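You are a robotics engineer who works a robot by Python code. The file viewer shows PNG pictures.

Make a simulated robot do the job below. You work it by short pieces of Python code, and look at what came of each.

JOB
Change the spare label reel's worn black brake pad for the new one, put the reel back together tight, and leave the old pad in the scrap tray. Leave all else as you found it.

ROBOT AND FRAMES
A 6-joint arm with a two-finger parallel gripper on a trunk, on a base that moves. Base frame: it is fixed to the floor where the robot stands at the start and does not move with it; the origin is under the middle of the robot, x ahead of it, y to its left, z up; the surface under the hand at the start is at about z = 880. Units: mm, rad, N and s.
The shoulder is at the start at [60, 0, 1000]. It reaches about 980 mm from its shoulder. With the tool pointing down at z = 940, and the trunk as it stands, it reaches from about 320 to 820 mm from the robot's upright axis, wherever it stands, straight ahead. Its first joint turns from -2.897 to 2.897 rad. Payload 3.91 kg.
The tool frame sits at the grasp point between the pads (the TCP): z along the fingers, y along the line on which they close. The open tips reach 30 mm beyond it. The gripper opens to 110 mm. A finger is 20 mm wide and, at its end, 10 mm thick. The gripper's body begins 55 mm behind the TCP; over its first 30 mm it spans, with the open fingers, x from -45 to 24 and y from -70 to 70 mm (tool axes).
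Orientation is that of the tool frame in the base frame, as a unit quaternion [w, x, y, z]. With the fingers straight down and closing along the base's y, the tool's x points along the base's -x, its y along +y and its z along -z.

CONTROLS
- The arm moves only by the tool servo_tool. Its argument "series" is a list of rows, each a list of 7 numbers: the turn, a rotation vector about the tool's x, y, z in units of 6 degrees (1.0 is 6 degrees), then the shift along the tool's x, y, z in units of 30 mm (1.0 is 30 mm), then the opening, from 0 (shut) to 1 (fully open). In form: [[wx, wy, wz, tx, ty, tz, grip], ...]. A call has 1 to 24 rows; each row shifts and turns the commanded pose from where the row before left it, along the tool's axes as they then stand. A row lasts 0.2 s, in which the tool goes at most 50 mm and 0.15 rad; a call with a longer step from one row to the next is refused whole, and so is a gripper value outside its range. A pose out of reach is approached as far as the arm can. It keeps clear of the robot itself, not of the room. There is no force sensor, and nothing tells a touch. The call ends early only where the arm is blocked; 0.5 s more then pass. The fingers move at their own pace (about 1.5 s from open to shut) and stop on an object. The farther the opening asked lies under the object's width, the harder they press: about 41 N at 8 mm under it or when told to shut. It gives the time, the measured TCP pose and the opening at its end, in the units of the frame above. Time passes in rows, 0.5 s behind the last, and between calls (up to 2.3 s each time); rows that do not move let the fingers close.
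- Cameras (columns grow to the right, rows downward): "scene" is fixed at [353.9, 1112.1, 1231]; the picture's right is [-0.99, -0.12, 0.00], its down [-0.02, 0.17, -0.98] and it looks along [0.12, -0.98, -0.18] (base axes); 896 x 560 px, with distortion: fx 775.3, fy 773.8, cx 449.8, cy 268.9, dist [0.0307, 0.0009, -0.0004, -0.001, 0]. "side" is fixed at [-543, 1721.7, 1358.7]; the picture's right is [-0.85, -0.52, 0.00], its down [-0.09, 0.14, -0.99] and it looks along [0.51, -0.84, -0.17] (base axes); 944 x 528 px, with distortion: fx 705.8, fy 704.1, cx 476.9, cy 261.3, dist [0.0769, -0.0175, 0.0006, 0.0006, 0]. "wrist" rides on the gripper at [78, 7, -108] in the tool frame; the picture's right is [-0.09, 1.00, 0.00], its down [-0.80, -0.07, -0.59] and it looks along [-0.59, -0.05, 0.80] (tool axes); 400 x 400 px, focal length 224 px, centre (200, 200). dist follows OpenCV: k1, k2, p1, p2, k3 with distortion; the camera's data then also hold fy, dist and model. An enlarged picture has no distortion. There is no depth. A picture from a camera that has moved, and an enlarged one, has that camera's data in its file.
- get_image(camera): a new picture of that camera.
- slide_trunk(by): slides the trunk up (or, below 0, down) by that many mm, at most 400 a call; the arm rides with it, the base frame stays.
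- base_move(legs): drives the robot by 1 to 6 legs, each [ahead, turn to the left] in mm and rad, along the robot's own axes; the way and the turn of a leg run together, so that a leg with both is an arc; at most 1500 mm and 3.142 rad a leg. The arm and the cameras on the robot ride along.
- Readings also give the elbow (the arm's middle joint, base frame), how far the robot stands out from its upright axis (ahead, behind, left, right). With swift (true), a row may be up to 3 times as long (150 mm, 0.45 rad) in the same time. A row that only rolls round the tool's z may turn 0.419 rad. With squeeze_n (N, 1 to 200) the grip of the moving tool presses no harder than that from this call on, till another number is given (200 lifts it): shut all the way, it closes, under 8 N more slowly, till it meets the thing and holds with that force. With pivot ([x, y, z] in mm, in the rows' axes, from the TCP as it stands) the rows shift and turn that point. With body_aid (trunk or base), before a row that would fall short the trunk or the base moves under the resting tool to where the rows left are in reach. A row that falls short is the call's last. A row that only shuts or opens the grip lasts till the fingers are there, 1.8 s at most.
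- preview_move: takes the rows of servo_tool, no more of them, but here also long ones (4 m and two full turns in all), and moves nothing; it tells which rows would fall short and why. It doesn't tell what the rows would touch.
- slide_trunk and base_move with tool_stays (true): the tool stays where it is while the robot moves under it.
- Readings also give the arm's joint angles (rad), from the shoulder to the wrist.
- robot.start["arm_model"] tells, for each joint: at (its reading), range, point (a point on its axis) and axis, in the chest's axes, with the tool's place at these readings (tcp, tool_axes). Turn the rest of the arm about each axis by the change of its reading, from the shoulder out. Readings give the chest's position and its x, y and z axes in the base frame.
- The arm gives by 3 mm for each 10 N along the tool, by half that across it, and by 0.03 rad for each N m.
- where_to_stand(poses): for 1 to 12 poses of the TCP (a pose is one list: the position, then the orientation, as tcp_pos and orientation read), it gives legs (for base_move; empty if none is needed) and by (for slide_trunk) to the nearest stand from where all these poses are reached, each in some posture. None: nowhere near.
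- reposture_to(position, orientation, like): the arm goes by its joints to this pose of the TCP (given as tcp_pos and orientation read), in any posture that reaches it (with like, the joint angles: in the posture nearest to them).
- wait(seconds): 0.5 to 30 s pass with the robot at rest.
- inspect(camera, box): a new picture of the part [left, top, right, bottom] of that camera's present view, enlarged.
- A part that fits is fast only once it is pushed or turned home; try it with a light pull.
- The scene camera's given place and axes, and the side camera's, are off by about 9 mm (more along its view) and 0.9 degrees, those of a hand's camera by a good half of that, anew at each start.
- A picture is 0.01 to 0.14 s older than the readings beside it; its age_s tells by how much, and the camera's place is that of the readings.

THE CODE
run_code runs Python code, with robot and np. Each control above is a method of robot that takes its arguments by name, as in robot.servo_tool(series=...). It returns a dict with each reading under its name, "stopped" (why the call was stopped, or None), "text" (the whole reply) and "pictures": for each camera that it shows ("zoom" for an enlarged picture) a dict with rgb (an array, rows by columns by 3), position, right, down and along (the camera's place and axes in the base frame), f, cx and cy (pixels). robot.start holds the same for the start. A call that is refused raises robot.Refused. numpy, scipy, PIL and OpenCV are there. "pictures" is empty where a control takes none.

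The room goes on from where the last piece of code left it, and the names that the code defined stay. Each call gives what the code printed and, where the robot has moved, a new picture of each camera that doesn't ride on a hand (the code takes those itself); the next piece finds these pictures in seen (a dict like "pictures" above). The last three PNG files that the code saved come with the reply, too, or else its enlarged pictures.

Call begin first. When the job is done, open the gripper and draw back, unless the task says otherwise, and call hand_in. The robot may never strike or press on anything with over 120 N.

Request:
begin()

```text
The code runs in /workdir/runs/start0.
time_s: 0.0
tcp_pos: [404.5, 144.7, 1144.1]
orientation: [0.0, 0.0, 1.0, 0.0]
width: 109.6
joint angles: [-0.396, -0.08, 0.0, 1.897, 0.0, 1.325, 0.396]
elbow: [66.3, 2.4, 1406.5]
trunk travel left (down, up): [-425.0, 185.0]
robot x, y, heading: [-2.6, 2.3, 0.002]
stands out: [455.0, 260.0, 263.0, 263.0]
chest position: [-0.8, -0.2, 1000.3]
chest axes: [[1.0, 0.0, 0.0], [0.0, 1.0, 0.0], [0.0, 0.0, 1.0]]
at 0 s; pictures: scene, side
```

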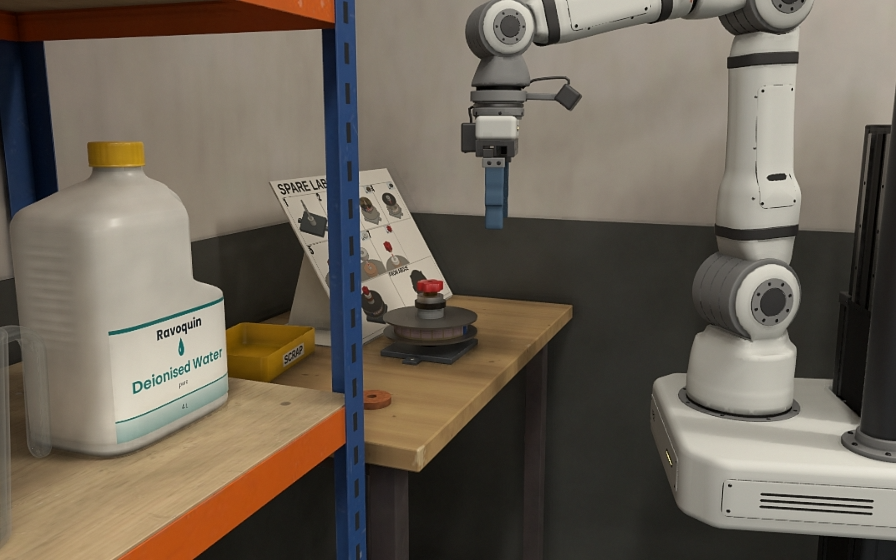

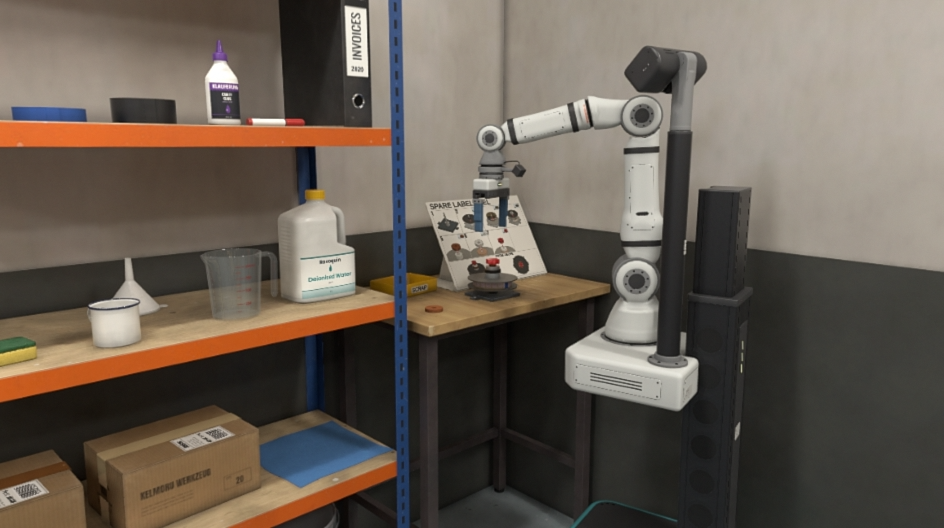

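```python
from PIL import Image
import json
def save(p,name,scale=1):
    im=Image.fromarray(p['rgb'].astype(np.uint8))
    if scale!=1: im=im.resize((int(im.width*scale),int(im.height*scale)),Image.LANCZOS)
    im.save(name)
print({k:v for k,v in robot.start.items() if k not in('pictures',)})
r=robot.get_image(camera='wrist')
p=r['pictures']['wrist']; print({k:v for k,v in p.items() if k!='rgb'})
save(p,'w.png',2)
r=robot.inspect(camera='side',box=[410,190,560,320]); save(r['pictures']['zoom'],'z1.png')
r=robot.inspect(camera='scene',box=[340,240,520,420]); save(r['pictures']['zoom'],'z2.png')
print({k:v for k,v in r['pictures']['zoom'].items() if k!='rgb'}, r['pictures']['zoom']['rgb'].shape)
```

```text
{'stopped': None, 'text': 'time_s: 0.0\ntcp_pos: [404.5, 144.7, 1144.1]\norientation: [0.0, 0.0, 1.0, 0.0]\nwidth: 109.6\njoint angles: [-0.396, -0.08, 0.0, 1.897, 0.0, 1.325, 0.396]\nelbow: [66.3, 2.4, 1406.5]\ntrunk travel left (down, up): [-425.0, 185.0]\nrobot x, y, heading: [-2.6, 2.3, 0.002]\nstands out: [455.0, 260.0, 263.0, 263.0]\nchest position: [-0.8, -0.2, 1000.3]\nchest axes: [[1.0, 0.0, 0.0], [0.0, 1.0, 0.0], [0.0, 0.0, 1.0]]', 'time_s': 0.0, 'tcp_pos': [404.5, 144.7, 1144.1], 'orientation': [0.0, 0.0, 1.0, 0.0], 'width': 109.6, 'joint angles': [-0.396, -0.08, 0.0, 1.897, 0.0, 1.325, 0.396], 'elbow': [66.3, 2.4, 1406.5], 'trunk travel left (down, up)': [-425.0, 185.0], 'robot x, y, heading': [-2.6, 2.3, 0.002], 'stands out': [455.0, 260.0, 263.0, 263.0], 'chest position': [-0.8, -0.2, 1000.3], 'chest axes': [[1.0, 0.0, 0.0], [0.0, 1.0, 0.0], [0.0, 0.0, 1.0]], 'arm_model': {'at': [-0.39532, -0.08116, 0.0, 1.89752, -0.00017, 1.32523, 0.39532], 'range': [[-2.86234, 2.86234], [-1.46608, 2.05949], [0.0, 0.0], [0.03491, 2.56563], [-2.86234, 2.86234], [-2.00713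, 2.00713], [-3.00197, 3.00197]], 'point': [[60.0, 0.0, -159.8], [60.0, 0.0, 0.2], [51.0, -3.8, 119.8], [64.8, 2.0, 401.9], [179.3, 49.8, 409.8], [404.5, 143.8, 348.6], [404.5, 143.8, 278.6]], 'axis': [[0.0, 0.0, -1.0], [-0.3852, 0.9228, 0.0], [0.0, 0.0, 0.0], [-0.3852, 0.9228, 0.0], [0.8951, 0.3736, -0.2431], [-0.3852, 0.9228, -0.0001], [0.0, -0.0001, -1.0]], 'slides': [False, False, False, False, False, False, False], 'tcp': [404.5, 143.7, 143.6], 'tool_axes': [[-1.0, -0.0001, 0.0], [-0.0001, 1.0, -0.0001], [0.0, -0.0001, -1.0]]}}
{'position': array([ 325.8,  150.3, 1251.8]), 'right': array([8.970e-02, 9.959e-01, 7.000e-04]), 'down': array([ 0.8004, -0.0724,  0.595 ]), 'along': array([ 0.5927, -0.0529, -0.8037]), 'f': 223.5, 'cx': 200.0, 'cy': 200.0, 'age_s': 0.029}
{'position': array([ 353.9, 1112.1, 1231. ]), 'right': array([-0.9927, -0.1207,  0.    ]), 'down': array([-0.0212,  0.1741, -0.9845]), 'along': array([ 0.1189, -0.9773, -0.1754]), 'f': 2423.5, 'cx': 509.5, 'cy': 90.3, 'age_s': 0.118} (563, 896, 3)
at 0 s; pictures: w.png, z1.png, z2.png
```

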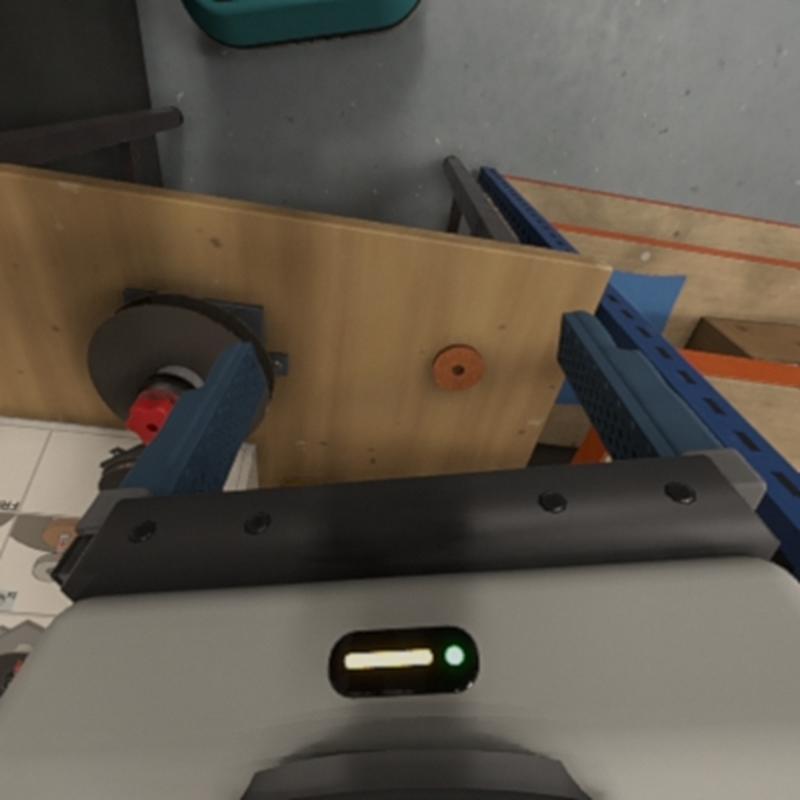

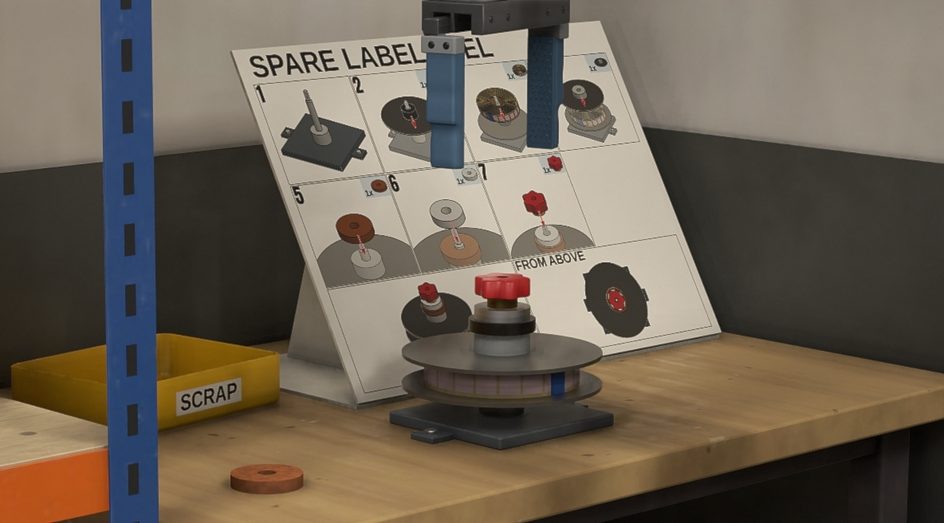

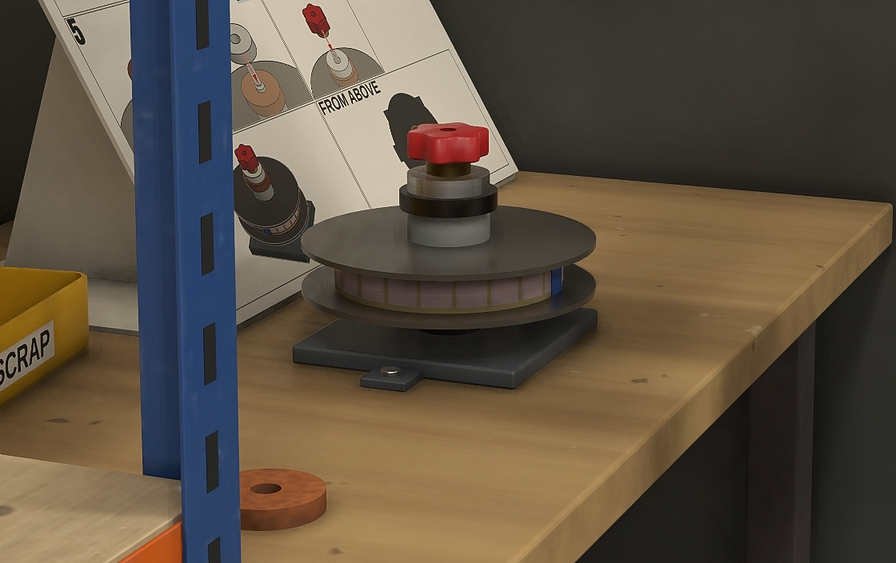

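```python
r=robot.inspect(camera='side',box=[440,220,530,290]); save(r['pictures']['zoom'],'z1.png')
r=robot.inspect(camera='scene',box=[390,268,470,330]); save(r['pictures']['zoom'],'z2.png')
print({k:v for k,v in r['pictures']['zoom'].items() if k!='rgb'}, r['pictures']['zoom']['rgb'].shape)
zs=r['pictures']['zoom']
r=robot.inspect(camera='scene',box=[260,160,460,340]); save(r['pictures']['zoom'],'z3.png')
```

```text
{'position': array([ 353.9, 1112.1, 1231. ]), 'right': array([-0.9927, -0.1207,  0.    ]), 'down': array([-0.0212,  0.1741, -0.9845]), 'along': array([ 0.1189, -0.9773, -0.1754]), 'f': 7029.9, 'cx': 627.4, 'cy': 8.2, 'age_s': 0.118} (563, 896, 3)
at 0 s; pictures: z1.png, z2.png, z3.png
```

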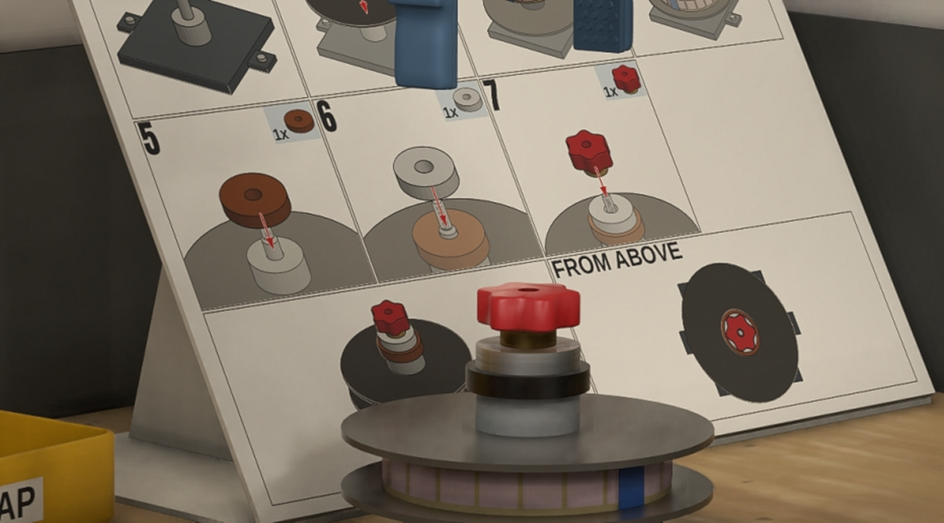

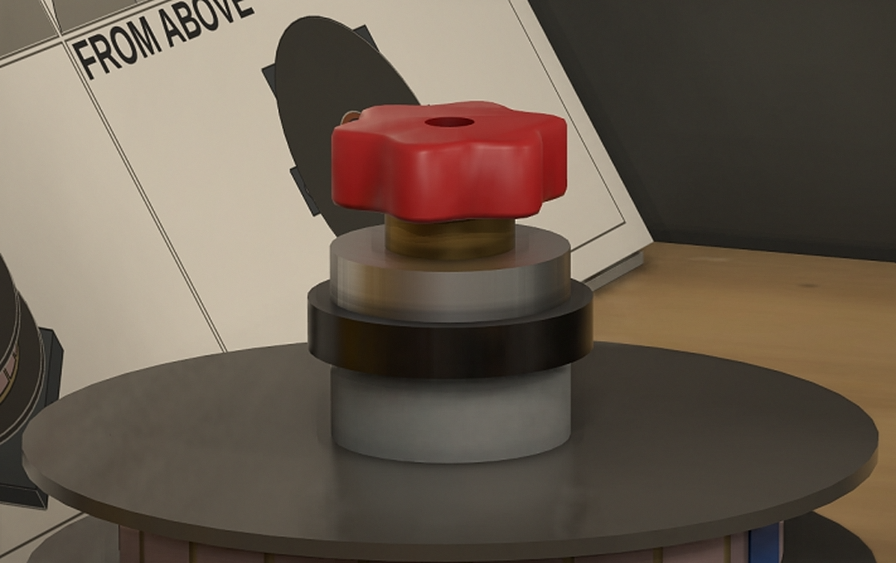

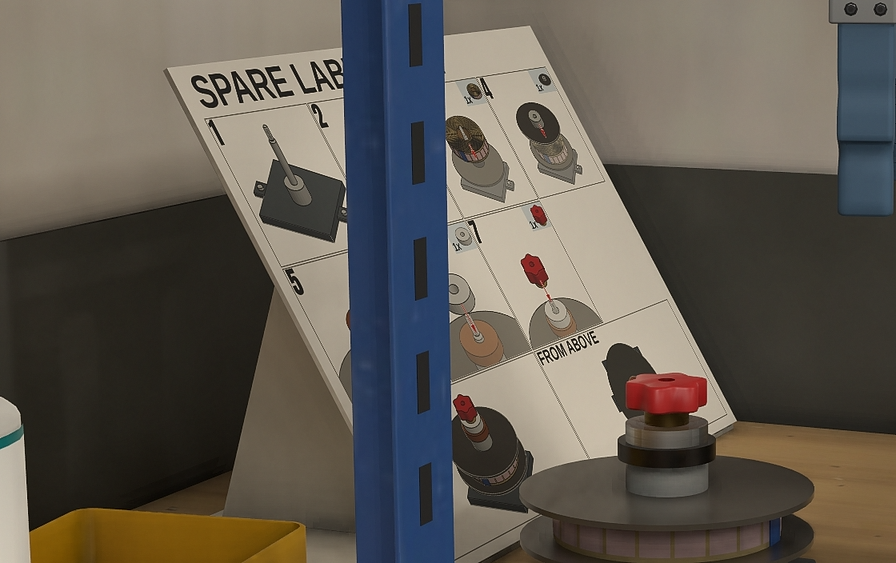

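```python
from scipy.spatial.transform import Rotation as Rot
import cv2
np.set_printoptions(precision=2,suppress=True,linewidth=150)
def ray(p,u,v):
    if 'dist' in p and p['dist'] is not None:
        K=np.array([[p['f'],0,p['cx']],[0,p.get('fy',p['f']),p['cy']],[0,0,1]])
        x,y=cv2.undistortPoints(np.array([[[u,v]]],float),K,np.array(p['dist'],float))[0,0]
    else:
        x=(u-p['cx'])/p['f']; y=(v-p['cy'])/p['f']
    d=np.array(p['along'])+x*np.array(p['right'])+y*np.array(p['down'])
    return np.array(p['position'],float), d/np.linalg.norm(d)
def onz(p,u,v,z):
    o,d=ray(p,u,v); return o+d*(z-o[2])/d[2]
def proj(p,X):
    X=np.atleast_2d(X)-np.array(p['position'])
    z=X@np.array(p['along']); 
    return np.stack([p['cx']+p['f']*(X@np.array(p['right']))/z,p['cy']+p['f']*(X@np.array(p['down']))/z],-1)
def tri(rays):
    A=np.zeros((3,3));b=np.zeros(3)
    for o,d in rays:
        M=np.eye(3)-np.outer(d,d);A+=M;b+=M@o
    X=np.linalg.solve(A,b)
    return X,[float(np.linalg.norm(np.cross(X-o,d))) for o,d in rays]
w0=p
sd=robot.inspect(camera='side',box=[440,220,530,290])['pictures']['zoom']
print(tri([ray(zs,449,121),ray(w0,76,213.5),ray(sd,528,289)]))
print(tri([ray(zs,449,121),ray(w0,76,213.5)]))
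print(onz(w0,229,185,890))
sc=robot.start['pictures']['scene']; si=robot.start['pictures']['side']
print(tri([ray(sc,374.5,396),ray(w0,229,185),ray(si,434,307.5)]))
for uv in [(420,450),(572,306)]: print(onz(sc,*uv,880))
for uv in [(0,165/2),(610/2,268/2),(525/2,465/2),(255/2,445/2),(0,420/2)]: print(onz(w0,*uv,880))
print('tray',[onz(sc,*uv,880) for uv in [(270,381),(315,353)]])
print('card', tri([ray(sc,270,182),ray(si,426,202)]), tri([ray(sc,386,169),ray(si,517,195)]), tri([ray(sc,452,295),ray(si,547,272)]))
```

```text
(array([ 512.35,  -58.62, 1005.16]), [15.18577299750233, 12.451748147482581, 25.437064114325462])
(array([ 523.51,  -51.04, 1000.14]), [3.1668514075889846, 3.1668514075891037])
[561.96 185.12 890.  ]
(array([551.82, 178.1 , 902.43]), [14.05882120071945, 5.961254742542171, 17.332507048847315])
[485.47 305.3  880.  ]
[ 293.14 -445.82  880.  ]
[ 356.3  -151.24  880.  ]
[477.12 316.   880.  ]
[706.51 261.83 880.  ]
[647.7  -41.21 880.  ]
[ 587.9  -302.59  880.  ]
tray [array([735.5 ,  90.93, 880.  ]), array([713.16, -53.7 , 880.  ])]
card (array([ 837.83, -222.5 , 1148.23]), [6.99405541433536, 6.994055414335361]) (array([ 714.52, -641.45, 1150.86]), [5.690311101968219, 5.690311101968239]) (array([ 553.68, -574.27,  877.7 ]), [8.514803663518432, 8.514803663518537])
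at 0 s; pictures: 008_zoom.png
```

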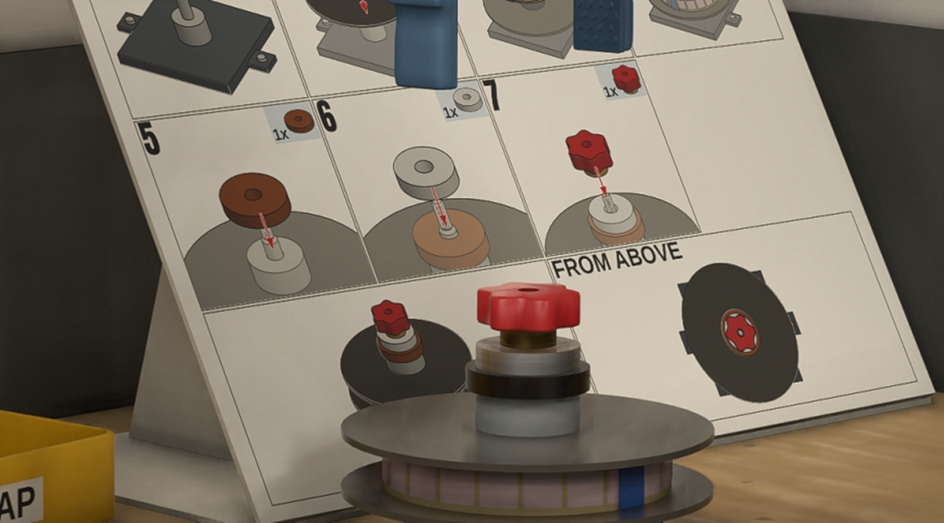

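```python
def q2R(q): return Rot.from_quat([q[1],q[2],q[3],q[0]])
def R2q(R):
    x,y,z,w=R.as_quat(); return [float(w),float(x),float(y),float(z)]
DOWN=q2R([0,0,1,0])
def yaw(deg): return Rot.from_euler('z',deg,degrees=True)*DOWN
S={'r':robot.start,'g':1.0}
def cur():
    r=S['r']; return np.array(r['tcp_pos']),q2R(r['orientation'])
def show(r=None):
    r=r or S['r']; R=q2R(r['orientation']); e=(R*DOWN.inv()).as_euler('ZYX',degrees=True)
    print('t',r['time_s'],'pos',r['tcp_pos'],'ypr',e,'w',r['width'],'j',r['joint angles'],'stop',r['stopped'])
def rows_to(p0,R0,p1,R1,g,step=30,astep=0.12,nmin=1):
    dp=np.array(p1,float)-p0; rv=(R0.inv()*R1).as_rotvec()
    n=max(nmin,int(np.ceil(max(np.linalg.norm(dp)/step,np.linalg.norm(rv)/astep)-1e-9)))
    rows=[];R=R0
    for i in range(n):
        t=R.inv().apply(dp/n)
        rows.append([float(x) for x in list(rv/n/np.radians(6))+list(t/30)+[g]])
        R=R*Rot.from_rotvec(rv/n)
    return rows
def run(rows,**kw):
    for i in range(0,len(rows),24):
        r=robot.servo_tool(series=rows[i:i+24],**kw); S['r']=r
        if r['stopped']: print('STOPPED',r['stopped'],r['text']); break
    S['g']=rows[-1][6]
    return r
def move(p1=None,R1=None,g=None,step=30,astep=0.12,v=True,**kw):
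    p0,R0=cur()
    if p1 is None:p1=p0
    if R1 is None:R1=R0
    if g is None:g=S['g']
    r=run(rows_to(p0,R0,p1,R1,g,step,astep),**kw)
    if v:show(r)
    return r
def wrist(name='w.png',scale=2):
    p=robot.get_image(camera='wrist')['pictures']['wrist']
    if name: save(p,name,scale)
    return p
def zoom(cam,box,name=None):
    p=robot.inspect(camera=cam,box=[int(b) for b in box])['pictures']['zoom']
    if name: save(p,name)
    return p
r=move([480,-45,1130],yaw(0))
print(r['text']); print(r['pictures'].keys())
w1=wrist()
```

```text
t 1.9 pos [480.0, -46.0, 1130.5] ypr [0.   0.   0.11] w 109.6 j [0.11, 0.045, 0.0, 1.794, 0.002, 1.302, -0.112] stop None
time_s: 1.9
tcp_pos: [480.0, -46.0, 1130.5]
orientation: [0.0, 0.0, 1.0, 0.001]
width: 109.6
joint angles: [0.11, 0.045, 0.0, 1.794, 0.002, 1.302, -0.112]
elbow: [115.5, -6.4, 1399.0]
joints allow a turn about the tool's z of: [2.967, -2.793]
trunk travel left (down, up): [-425.0, 185.0]
robot x, y, heading: [-2.6, 2.3, 0.002]
stands out: [525.0, 260.0, 263.0, 263.0]
chest position: [-0.9, -0.0, 1000.4]
chest axes: [[1.0, 0.0, 0.0002], [0.0, 1.0, -0.0003], [-0.0002, 0.0003, 1.0]]
dict_keys([])
at 2 s; pictures: scene, side, w.png
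```

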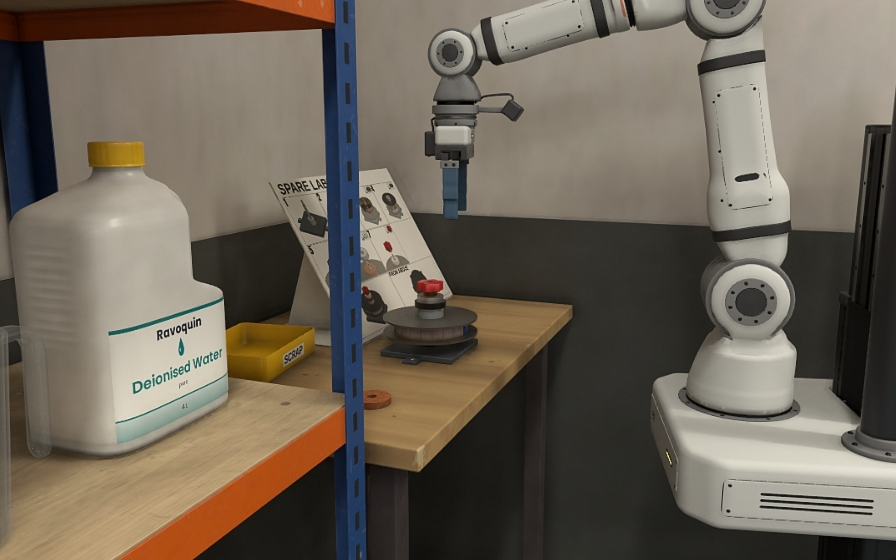

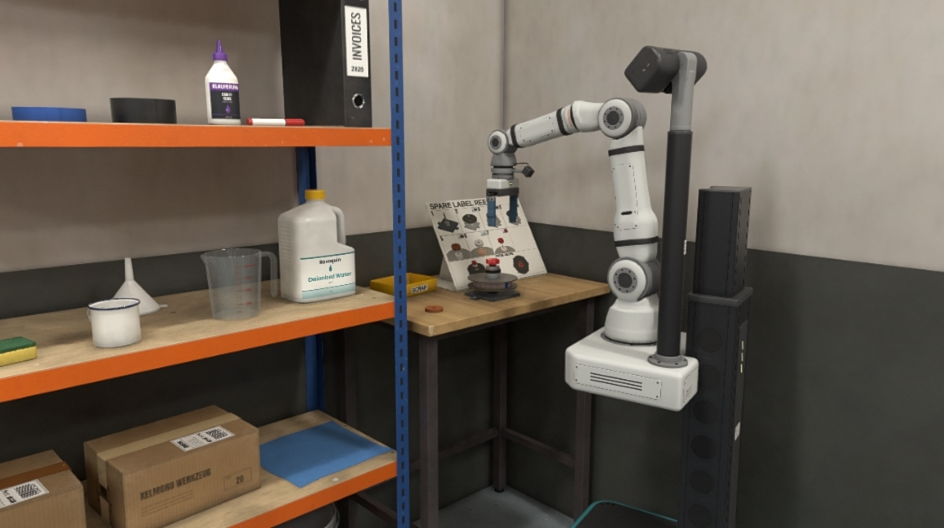

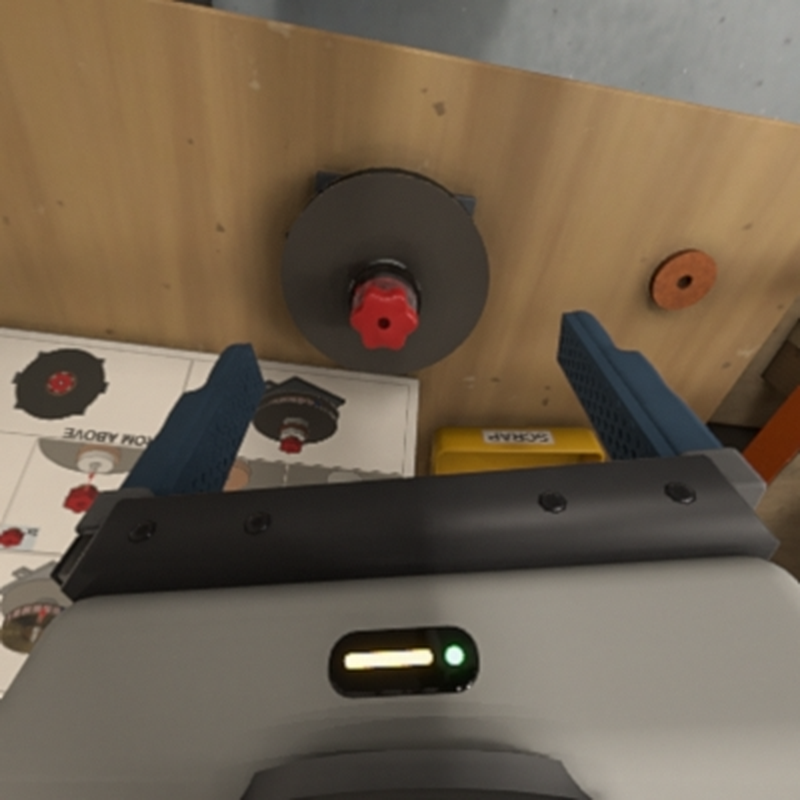

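```python
k1=zoom('wrist',[157,120,227,190],'z1.png')
n1=zoom('wrist',[307,105,377,175],'z2.png')
zoom('side',[420,195,550,295],'z3.png')
print(k1['rgb'].shape,{k:v for k,v in k1.items() if k!='rgb'})
```

```text
(400, 400, 3) {'position': array([ 402.4,  -38.6, 1240.6]), 'right': array([0.09, 1.  , 0.  ]), 'down': array([ 0.8 , -0.07,  0.59]), 'along': array([ 0.59, -0.05, -0.8 ]), 'f': 1277.2, 'cx': 245.7, 'cy': 457.1, 'age_s': 0.055}
at 2 s; pictures: z1.png, z2.png, z3.png
```

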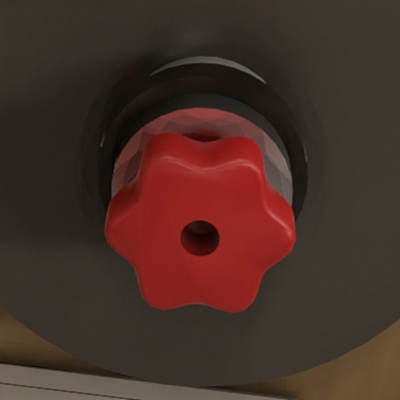

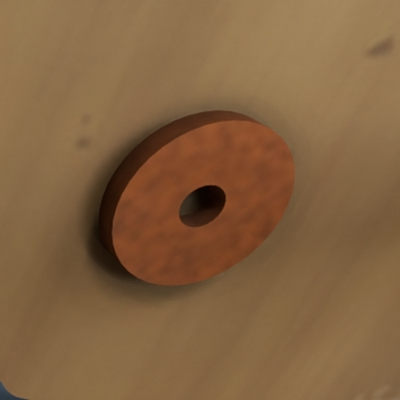

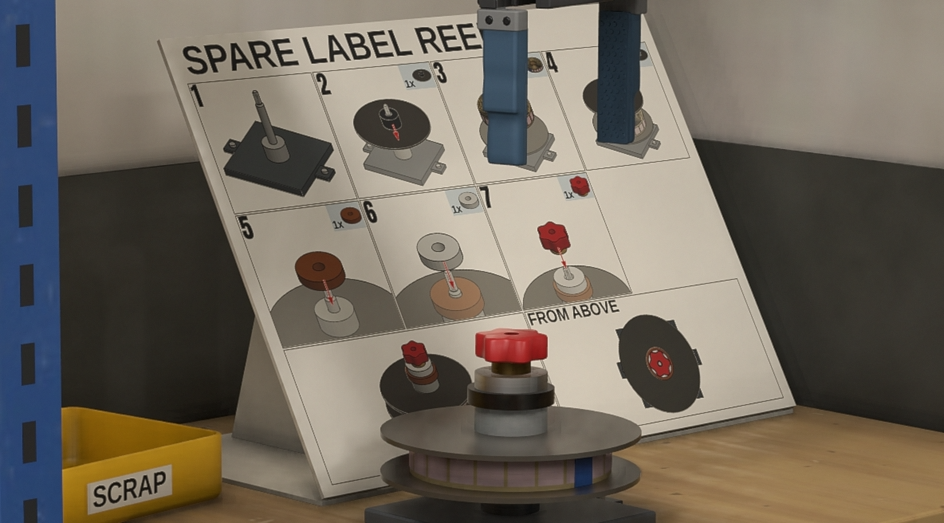

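```python
views=[]
def camnom():
    p0,R0=cur()
    return p0,R0
# nominal camera in tool frame
p0,R0=cur()
CAMt=R0.inv().apply(w1['position']-p0); CAMR=np.stack([R0.inv().apply(w1[k]) for k in('right','down','along')],1)
print(CAMt,CAMR)
K=np.array([522,-51,1000.]); N=np.array([560,184,890.])
def look(X,half,name=None):
    w=wrist(None)
    u,v=proj(w,X)[0]
    if not(half*0.6<u<400-half*0.6 and half*0.6<v<400-half*0.6): return None
    u=np.clip(u,half,400-half);v=np.clip(v,half,400-half)
    return zoom('wrist',[u-half,v-half,u+half,v+half],name)
def snap(targets):
    p0,R0=cur()
    for nm,X in targets:
        z=look(X,34)
        if z is not None: views.append(dict(nm=nm,p=p0,R=R0,pic=z))
def montage(pics,name,cols=4,size=300):
    n=len(pics);rows=(n+cols-1)//cols
    M=Image.new('RGB',(cols*size,rows*size))
    for i,p in enumerate(pics):
        a=p['rgb'] if isinstance(p,dict) else p
        M.paste(Image.fromarray(a.astype(np.uint8)).resize((size,size),Image.LANCZOS),((i%cols)*size,(i//cols)*size))
    M.save(name)
T=[('K',K),('N',N)]
snap(T)
for pos,y in [([520,-50,1075],0),([520,-50,1075],-45),([520,-50,1075],-90),([520,-50,1075],-135),([520,-50,1150],-60),([520,-50,1075],45),([520,-50,1075],90),([520,-50,1075],135),([520,-50,1160],60),([560,40,1130],0)]:
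    move(pos,yaw(y)); snap(T)
print([v['nm'] for v in views])
montage([v['pic'] for v in views],'m.png',5,260)
```

```text
[  77.6     7.62 -110.08] [[-0.09 -0.8  -0.59]
 [ 1.   -0.07 -0.05]
 [ 0.   -0.6   0.8 ]]
t 3.0 pos [519.4, -47.9, 1074.7] ypr [0. 0. 0.] w 109.6 j [0.105, 0.176, 0.0, 1.791, 0.0, 1.175, -0.105] stop None
t 4.8 pos [521.5, -52.5, 1073.4] ypr [-45.03   0.11  -0.04] w 109.6 j [0.113, 0.18, 0.0, 1.787, 0.0, 1.178, 0.672] stop None
t 6.7 pos [518.8, -49.2, 1074.9] ypr [-90.16   0.16  -0.  ] w 109.6 j [0.108, 0.171, 0.0, 1.792, 0.002, 1.178, 1.464] stop None
t 8.5 pos [520.3, -50.7, 1074.7] ypr [-134.72   -0.3     0.12] w 109.6 j [0.106, 0.176, 0.0, 1.787, -0.005, 1.178, 2.246] stop None
t 11.1 pos [520.3, -50.1, 1150.3] ypr [-60.1   -0.34   0.33] w 109.6 j [0.108, 0.134, 0.0, 1.635, -0.002, 1.365, 0.941] stop None
t 14.7 pos [520.3, -50.4, 1073.9] ypr [45.18  0.17  0.19] w 109.6 j [0.108, 0.176, 0.0, 1.789, 0.002, 1.18, -0.897] stop None
t 16.5 pos [520.2, -49.6, 1076.4] ypr [89.68 -0.16  0.  ] w 109.6 j [0.108, 0.173, 0.0, 1.789, 0.002, 1.18, -1.676] stop None
t 18.3 pos [519.0, -50.7, 1074.6] ypr [135.23  -0.17   0.19] w 109.6 j [0.106, 0.176, 0.0, 1.789, 0.0, 1.178, -2.468] stop None
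t 20.9 pos [520.5, -49.9, 1160.2] ypr [59.75  0.01 -0.26] w 109.6 j [0.106, 0.133, 0.0, 1.609, -0.003, 1.395, -1.148] stop None
t 23.2 pos [558.4, 40.6, 1131.5] ypr [ 0.11 -0.23  0.23] w 109.6 j [-0.079, 0.237, 0.0, 1.553, 0.003, 1.347, 0.075] stop None
['K', 'N', 'K', 'N', 'K', 'K', 'K', 'K', 'K', 'N', 'K', 'N', 'K', 'N', 'K', 'N', 'K', 'N']
at 23 s; pictures: scene, side, m.png
```

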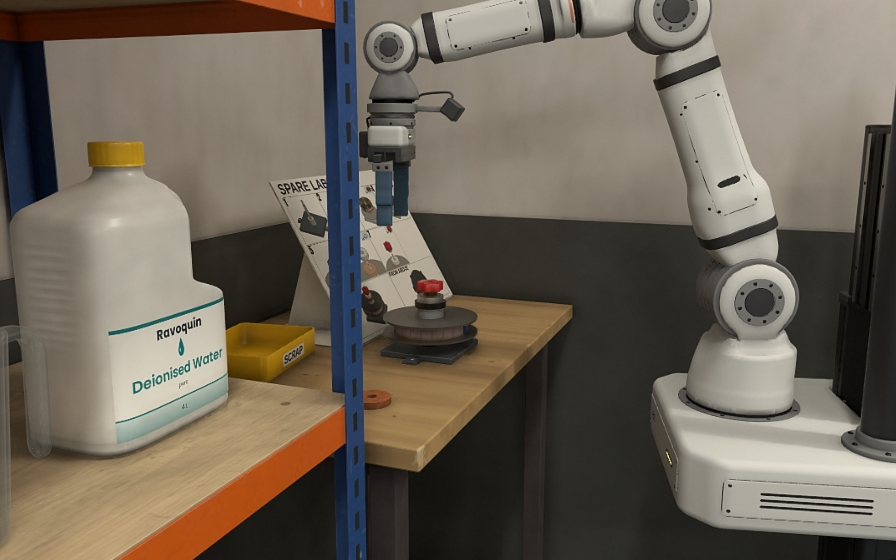

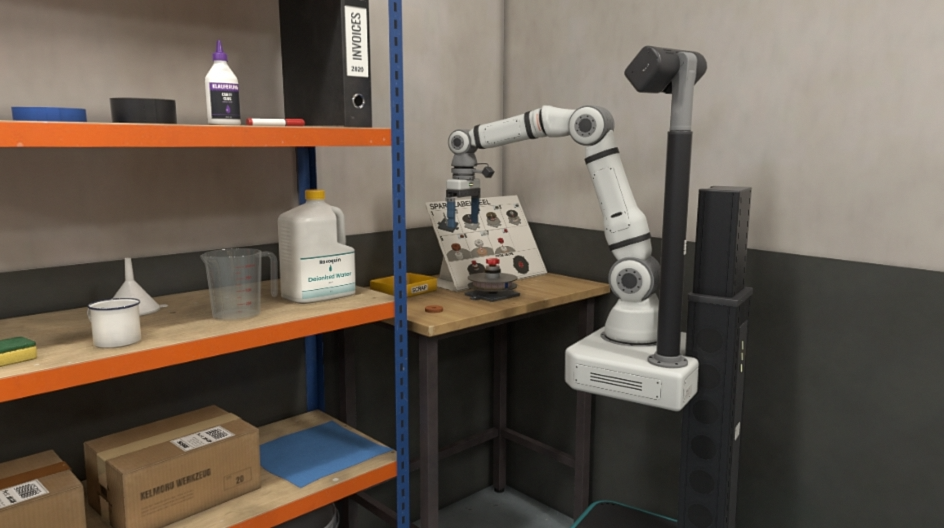

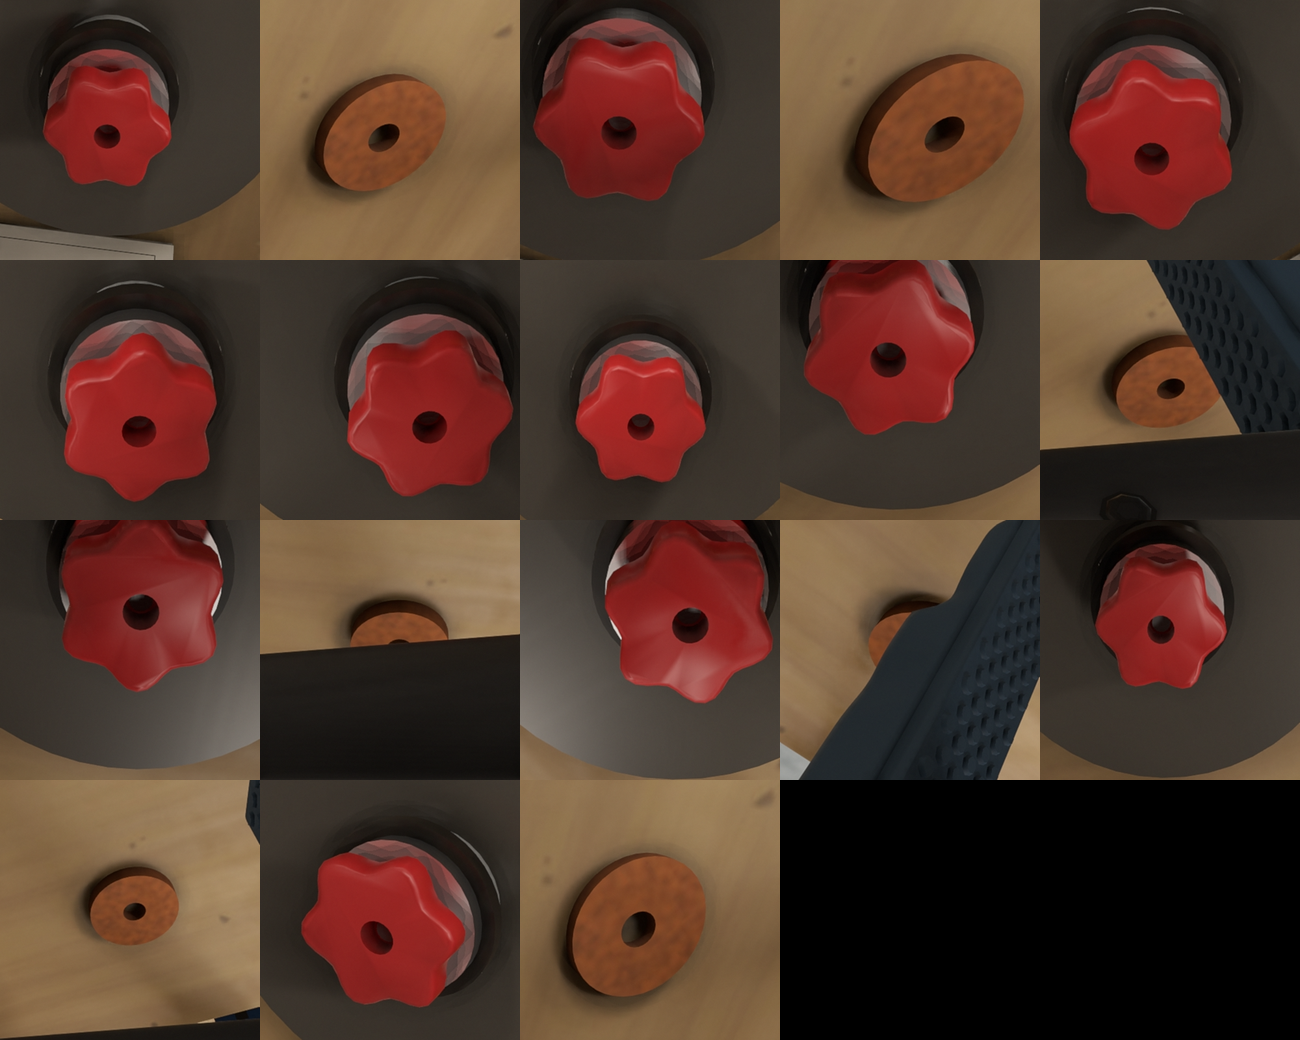

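```python
from scipy.optimize import least_squares
from scipy import ndimage as ndi
guess={0:(107,136),1:(384-260,137),2:(619-520,132),3:(945-780,134),4:(1152-1040,158),5:(139,431-260),6:(429-260,427-260),7:(640-520,426-260),8:(888-780,359-260),9:(1171-1040,388-260),10:(141,612-520),12:(690-520,625-520),14:(1161-1040,629-520),15:(134,911-780),16:(377-260,937-780),17:(638-520,929-780)}
def edgefit(rgb,c,rmin,rmax,ch=0,sign=1,n=72):
    a=ndi.gaussian_filter(rgb[...,ch].astype(float),0.8)
    c=np.array(c,float)
    for it in range(2):
        pts=[]
        rs=np.arange(rmin,rmax,0.25)
        for t in np.linspace(0,2*np.pi,n,endpoint=False):
            xs=c[0]+rs*np.cos(t);ys=c[1]+rs*np.sin(t)
            pr=ndi.map_coordinates(a,[ys,xs],order=1); g=sign*np.gradient(pr)
            i=np.argmax(g); pts.append((xs[i],ys[i]))
        pts=np.array(pts,np.float32); keep=np.ones(n,bool)
        for k in range(5):
            (cx,cy),(A,B),an=cv2.fitEllipse(pts[keep])
            th=np.radians(an);d=pts-[cx,cy]
            e=np.abs(np.hypot((d@[np.cos(th),np.sin(th)])/(A/2),(d@[-np.sin(th),np.cos(th)])/(B/2))-1)*(A+B)/4
            keep=e<max(0.6,np.percentile(e,70))
        c=np.array([cx,cy])
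    return c+0.5,(A,B),float(np.median(e))
obs=[]
for i,gv in guess.items():
    v=views[i]; c,ax,e=edgefit(v['pic']['rgb'],np.array(gv)*400/260,9,38)
    print(i,v['nm'],c,np.array(gv)*400/260,np.round(ax,1),round(e,2), v['R'].inv().apply(v['pic']['position']-v['p']))
    obs.append((v['nm'],v['pic'],c))
def corr(p,x):
    M=np.stack([p['right'],p['down'],p['along']],1); U,_,Vt=np.linalg.svd(M); M=U@Vt
    M2=M@Rot.from_rotvec(x[3:6]).as_matrix()
    q=dict(p); q['position']=p['position']+M@x[:3]; q['right'],q['down'],q['along']=M2.T
    return q
def res(x):
    out=[]
    for nm,p,c in obs:
        X=x[6:9] if nm=='K' else x[9:12]
        q=corr(p,x); d=(X-q['position'])@q['along']
        out+=list((proj(q,X)[0]-c)*d/p['f'])
    return np.r_[out,x[:3]/5*0.6,x[3:6]/0.009*0.6]
sol=least_squares(res,np.r_[np.zeros(6),K,N]); print(sol.x, np.degrees(sol.x[3:6])); print(sol.fun[:-6].reshape(-1,2).T)
print(np.sqrt(np.diag(np.linalg.inv(sol.jac.T@sol.jac)))*0.6)
r=robot.get_image(camera='wrist'); print(r['text'])
```

```text
0 K [164.79 210.1 ] [164.62 209.23] [36.6 40.5] 0.1 [  77.6     7.62 -110.08]
1 N [190.67 212.29] [190.77 210.77] [36.2 53.6] 0.14 [  77.6     7.62 -110.08]
2 K [152.24 204.66] [152.31 203.08] [50.9 54.5] 0.13 [  77.4    6.8 -108.3]
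3 N [253.32 207.04] [253.85 206.15] [43.8 70.4] 0.12 [  77.4    6.8 -108.3]
4 K [171.88 244.7 ] [172.31 243.08] [49.6 53.8] 0.11 [  79.47    6.74 -109.16]
5 K [214.01 264.07] [213.85 263.08] [48.2 52.6] 0.13 [  77.53    6.78 -109.28]
6 K [261.1  257.47] [260.   256.92] [49.4 53.6] 0.13 [  76.68    6.77 -110.09]
7 K [186.   257.13] [184.62 255.38] [40.6 41.2] 0.09 [  77.58    6.62 -109.53]
8 K [166.45 153.88] [166.15 152.31] [53.5 55.7] 0.13 [  78.43    7.33 -108.85]
9 N [201.29 198.27] [201.54 196.92] [29.7 44. ] 0.17 [  78.43    7.33 -108.85]
10 K [216.93 142.  ] [216.92 141.54] [54.5 56.2] 0.13 [  77.54    7.16 -108.52]
12 K [262.13 162.47] [261.54 161.54] [54.1 56.4] 0.15 [  77.65    5.14 -110.21]
14 K [186.   168.81] [186.15 167.69] [41.5 43. ] 0.14 [  77.6     8.45 -109.52]
15 N [206.98 202.56] [206.15 201.54] [26.5 34.7] 0.16 [  77.6     8.45 -109.52]
16 K [179.75 242.87] [180.   241.54] [43.6 56.7] 0.15 [  76.36    5.19 -108.69]
17 N [182.28 229.82] [181.54 229.23] [46.3 60.2] 0.16 [  76.36    5.19 -108.69]
[  0.54  -1.6   -2.36   0.01  -0.02   0.02 520.8  -61.39 991.19 564.38 181.53 883.12] [ 0.49 -0.98  1.14]
[[ 0.21  0.07 -0.21 -0.83 -0.28 -0.14 -0.08  0.13  0.07  0.06  0.05  0.3   0.39  0.11  0.01  0.16]
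 [-0.75 -0.78  0.44  0.39  1.13  0.11 -0.74 -0.05  0.89  0.85  0.14 -0.53 -0.05  0.11 -0.91 -0.28]]
[0.75 3.11 4.02 0.   0.   0.   0.21 0.22 5.16 1.04 1.14 5.42]
taken
at 23 s; pictures: none, as the robot has not moved
```

```python
print(r.keys())
r=robot.wait(seconds=0.5); show(r); r=robot.wait(seconds=0.5); show(r); S['r']=r
w=wrist(None); p0,R0=cur(); print(R0.inv().apply(w['position']-p0))
K=sol.x[6:9].copy(); N=sol.x[9:12].copy(); X=sol.x.copy()
def autoobs(nm,P):
    w=corr(wrist(None),X); u,v=proj(w,P)[0]
    if not(34<u<366 and 34<v<215): print('skip',nm,u,v); return
    z=zoom('wrist',[u-34,v-34,u+34,v+34]); g=proj(corr(z,X),P)[0]
    a=ndi.gaussian_filter(z['rgb'][...,0].astype(float),6)
    yy,xx=np.mgrid[:400,:400]; a[(xx-g[0])**2+(yy-g[1])**2>35**2]=999
    iy,ix=np.unravel_index(a.argmin(),a.shape)
    c,ax,e=edgefit(z['rgb'],(ix,iy),5,45); c,ax,e=edgefit(z['rgb'],c,9,40)
    print(nm,g,c,np.round(ax,1),round(e,2))
    newv.append(z)
    if e<0.3: obs.append((nm,z,c))
newv=[]
for (yw,pit,rol,d) in [(0,-25,0,110),(0,25,0,100),(0,0,28,110),(0,0,-28,110),(60,-25,0,110),(-60,-25,0,110)]:
    R=Rot.from_euler('ZYX',[yw,pit,rol],degrees=True)*DOWN
    pos=K+[0,0,0]-R.apply([0,0,d])
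    move(pos,R); autoobs('K',K)
move([540,0,1120],yaw(0))
montage(newv,'m.png',3,300)
sol=least_squares(res,X); print(sol.x, np.degrees(sol.x[3:6])); print(sol.fun[:-6].reshape(-1,2).T)
print(np.sqrt(np.diag(np.linalg.inv(sol.jac.T@sol.jac)))*0.6)
```

```text
dict_keys(['stopped', 'text', 'taken', 'pictures'])
t 23.7 pos [560.0, 41.8, 1131.0] ypr [ 0.11 -0.23  0.23] w 109.6 j [-0.079, 0.237, 0.0, 1.552, 0.003, 1.349, 0.075] stop None
t 24.2 pos [559.9, 41.8, 1130.9] ypr [ 0.11 -0.23  0.23] w 109.6 j [-0.079, 0.237, 0.0, 1.552, 0.003, 1.349, 0.075] stop None
[  77.36    4.39 -109.19]
t 25.7 pos [474.4, -59.8, 1092.4] ypr [  0.34 -24.82   0.04] w 109.6 j [0.183, -0.138, 0.0, 2.145, 0.12, 0.71, -0.26] stop None
K [201.14 204.7 ] [201.8  208.55] [36. 49.] 0.12
t 27.9 pos [561.9, -64.3, 1080.2] ypr [-0.37 25.18 -0.08] w 109.6 j [0.108, 0.508, 0.0, 1.342, -0.045, 1.728, -0.098] stop None
K [200.1  204.17] [198.96 195.49] [51.9 53.3] 0.12
t 29.5 pos [520.8, -112.9, 1089.1] ypr [-0.39 -0.61 27.77] w 109.6 j [0.428, 0.281, 0.0, 1.674, 0.452, 1.41, -0.55] stop None
K [200.98 203.07] [199.06 212.45] [41.5 50.9] 0.14
t 31.8 pos [520.1, -9.5, 1087.8] ypr [  0.22   0.06 -27.88] w 109.6 j [-0.185, 0.195, 0.0, 1.792, -0.499, 1.286, 0.358] stop None
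K [200.55 201.19] [192.35 206.16] [40.5 50.5] 0.15
t 34.6 pos [497.2, -102.6, 1090.9] ypr [ 59.99 -25.26   0.09] w 109.6 j [0.424, 0.108, 0.0, 1.883, 0.482, 1.154, -1.669] stop None
K [205.11 202.28] [200.89 203.4 ] [35.2 49. ] 0.15
t 38.5 pos [499.7, -19.8, 1091.8] ypr [-60.17 -24.95  -0.23] w 109.6 j [-0.14, 0.028, 0.0, 1.977, -0.48, 1.023, 1.421] stop None
K [202.25 205.71] [204.37 208.54] [35.7 49.1] 0.09
t 41.0 pos [540.0, -0.1, 1121.3] ypr [ 0.23 -0.11 -0.11] w 109.6 j [0.0, 0.19, 0.0, 1.646, 0.0, 1.304, -0.005] stop None
[  0.59  -0.78  -4.1    0.01  -0.02   0.02 520.95 -61.53 992.57 564.02 181.66 885.05] [ 0.45 -0.95  1.09]
[[-0.01  0.01 -0.38 -0.86 -0.34 -0.09  0.    0.14 -0.2   0.05 -0.21  0.17  0.11  0.12  0.11  0.22 -0.26 -0.1   0.78  0.57  0.49 -0.31]
 [-0.69 -0.77  0.59  0.44  1.31  0.21 -0.76  0.14  0.94  0.88  0.07 -0.68 -0.03  0.11 -0.76 -0.36  0.01  1.01 -1.51 -0.68  0.34  0.19]]
[0.74 0.73 1.5  0.   0.   0.   0.18 0.19 0.58 1.   1.12 2.51]
at 41 s; pictures: scene, side, m.png
```

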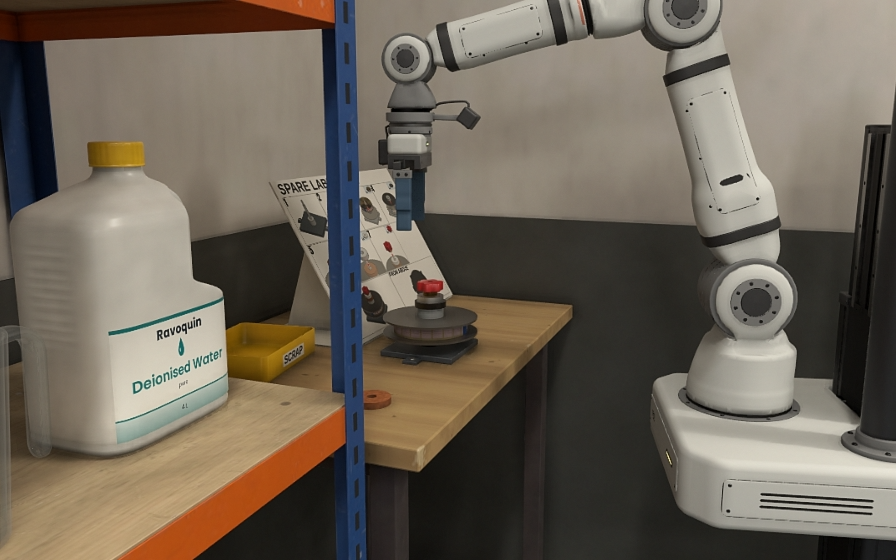

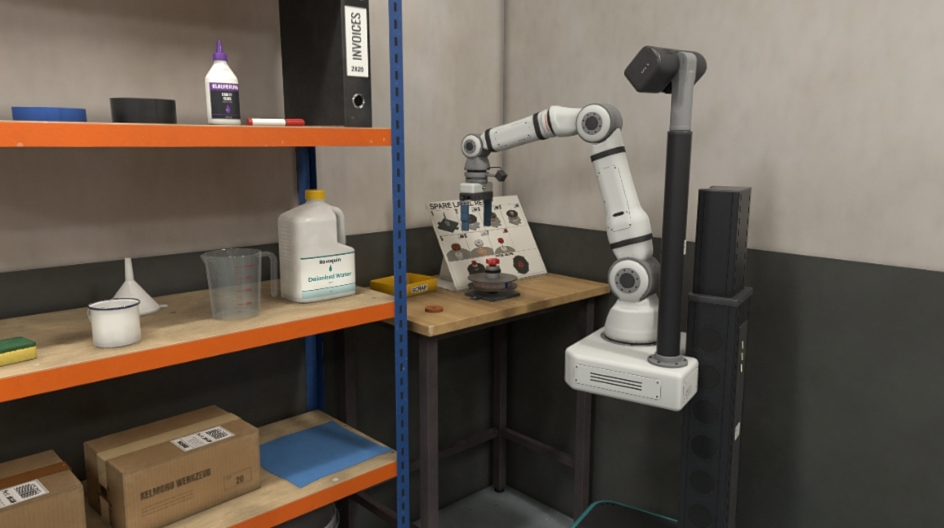

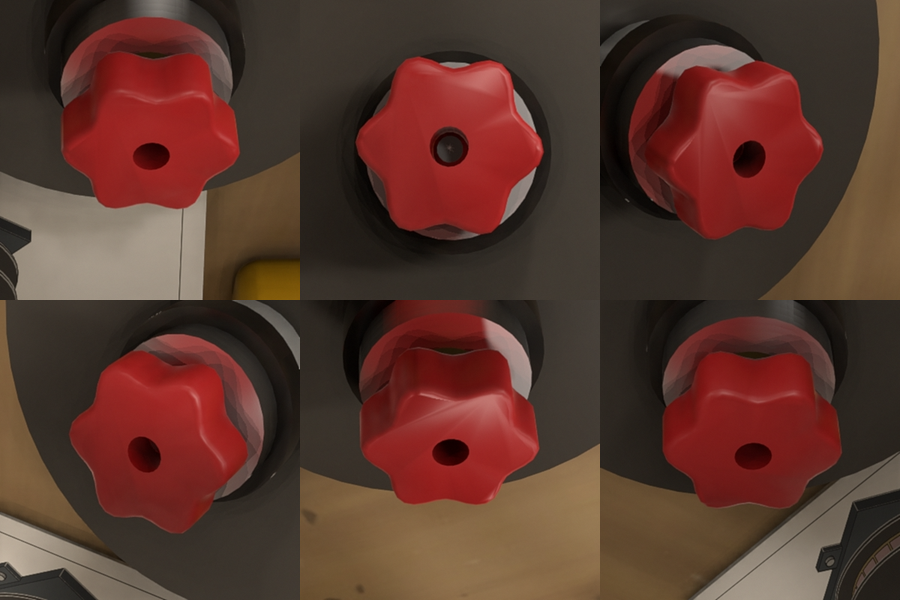

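```python
X=sol.x.copy(); K=X[6:9].copy(); N=X[9:12].copy()
def ortho(p,c,z,half=30,s=8):
    q=corr(p,X); n=int(2*half*s)
    gx,gy=np.meshgrid(np.arange(n),np.arange(n))
    # image up=+x, left=+y
    P=np.stack([c[0]+half-(gy+.5)/s,c[1]+half-(gx+.5)/s,np.full(gx.shape,z)],-1).reshape(-1,3)
    uv=(proj(q,P)-0.5).reshape(n,n,2).astype(np.float32)
    return cv2.remap(p['rgb'].astype(np.uint8),uv[...,0],uv[...,1],cv2.INTER_CUBIC)
def lobes(p,c,z):
    im=ortho(p,c,z).astype(float); m=((im[...,0]>2.3*im[...,1])&(im[...,0]>60)).astype(float)
    th=np.radians(np.arange(360)); rs=np.arange(8,26,0.1)
    rr=[]
    for t in th:
        v=ndi.map_coordinates(m,[240-rs*8*np.cos(t)-.5,240-rs*8*np.sin(t)-.5],order=1); rr.append(8+v.sum()*0.1)
    rr=np.array(rr); a=np.angle((rr*np.exp(6j*th)).sum())/6
    return np.degrees(a),rr.min(),rr.max()
print(lobes(newv[1],K,K[2]-1)); print([lobes(views[i]['pic'],K,K[2]-1) for i in (0,7,14)])
montage([ortho(newv[1],K,K[2]-1),ortho(views[7]['pic'],K,K[2]-1),ortho(views[17]['pic'],N,N[2])],'m.png',3,480)
C={'p':cur()[0],'R':cur()[1]}; LOG=[]
def go(p1=None,R1=None,g=None,step=30,astep=0.12,v=True,nmin=1,**kw):
    p1=C['p'] if p1 is None else np.array(p1,float)
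    R1=C['R'] if R1 is None else R1
    g=S['g'] if g is None else g
    r=run(rows_to(C['p'],C['R'],p1,R1,g,step,astep,nmin),**kw)
    C['p']=p1.copy();C['R']=R1
    pm,Rm=cur(); e=np.r_[pm-p1,np.degrees((Rm*R1.inv()).as_rotvec())]; LOG.append(e)
    if v: print('t',r['time_s'],'cmd',p1,'err',e,'w',r['width'],'j7',r['joint angles'][-1],r['stopped'] or '')
    return r
for d,y in [((0,0,0),0),((5,0,-5),10),((0,5,-10),20),((-5,0,-15),0),((0,-5,-20),-20),((0,0,-25),-40),((0,0,-20),-60),((0,0,-25),-90)]:
    go(np.array([K[0],K[1],1090])+d,yaw(y))
print(np.mean(LOG,0),np.std(LOG,0))
```

```text
(np.float64(19.11595829691168), np.float64(15.520214324710828), np.float64(21.462721985739734))
[(np.float64(20.537523778452226), np.float64(16.745032685894877), np.float64(24.915177745959813)), (np.float64(20.345422474036592), np.float64(16.16567614120278), np.float64(23.173049075470765)), (np.float64(20.004423304074066), np.float64(13.79560567653262), np.float64(23.971299410036497))]
t 42.1 cmd [ 520.95  -61.53 1090.  ] err [-0.45 -1.07 -1.6   0.11  0.34  0.11] w 109.6 j7 -0.138 
t 43.0 cmd [ 525.95  -61.53 1085.  ] err [-0.95  0.03 -3.3  -0.03  0.34 -0.02] w 109.6 j7 -0.305 
t 43.8 cmd [ 520.95  -56.53 1080.  ] err [ 1.05  0.23 -2.6  -0.06  0.34  0.28] w 109.6 j7 -0.471 
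t 44.8 cmd [ 515.95  -61.53 1075.  ] err [-0.65 -0.37 -2.3   0.    0.34 -0.23] w 109.6 j7 -0.131 
t 45.8 cmd [ 520.95  -66.53 1070.  ] err [-1.55  0.03 -2.2   0.    0.   -0.04] w 109.6 j7 0.204 
t 46.8 cmd [ 520.95  -61.53 1065.  ] err [-1.35  0.13 -2.4   0.12  0.32 -0.13] w 109.6 j7 0.564 
t 47.8 cmd [ 520.95  -61.53 1070.  ] err [ 0.35 -0.07 -2.5   0.37  0.18 -0.16] w 109.6 j7 0.911 
t 49.3 cmd [ 520.95  -61.53 1065.  ] err [-2.25  0.33 -2.7  -0.08  0.41  0.16] w 109.6 j7 1.438 
[-0.73 -0.09 -2.45  0.05  0.29 -0.  ] [0.99 0.42 0.45 0.14 0.12 0.16]
at 49 s; pictures: scene, side, m.png
```

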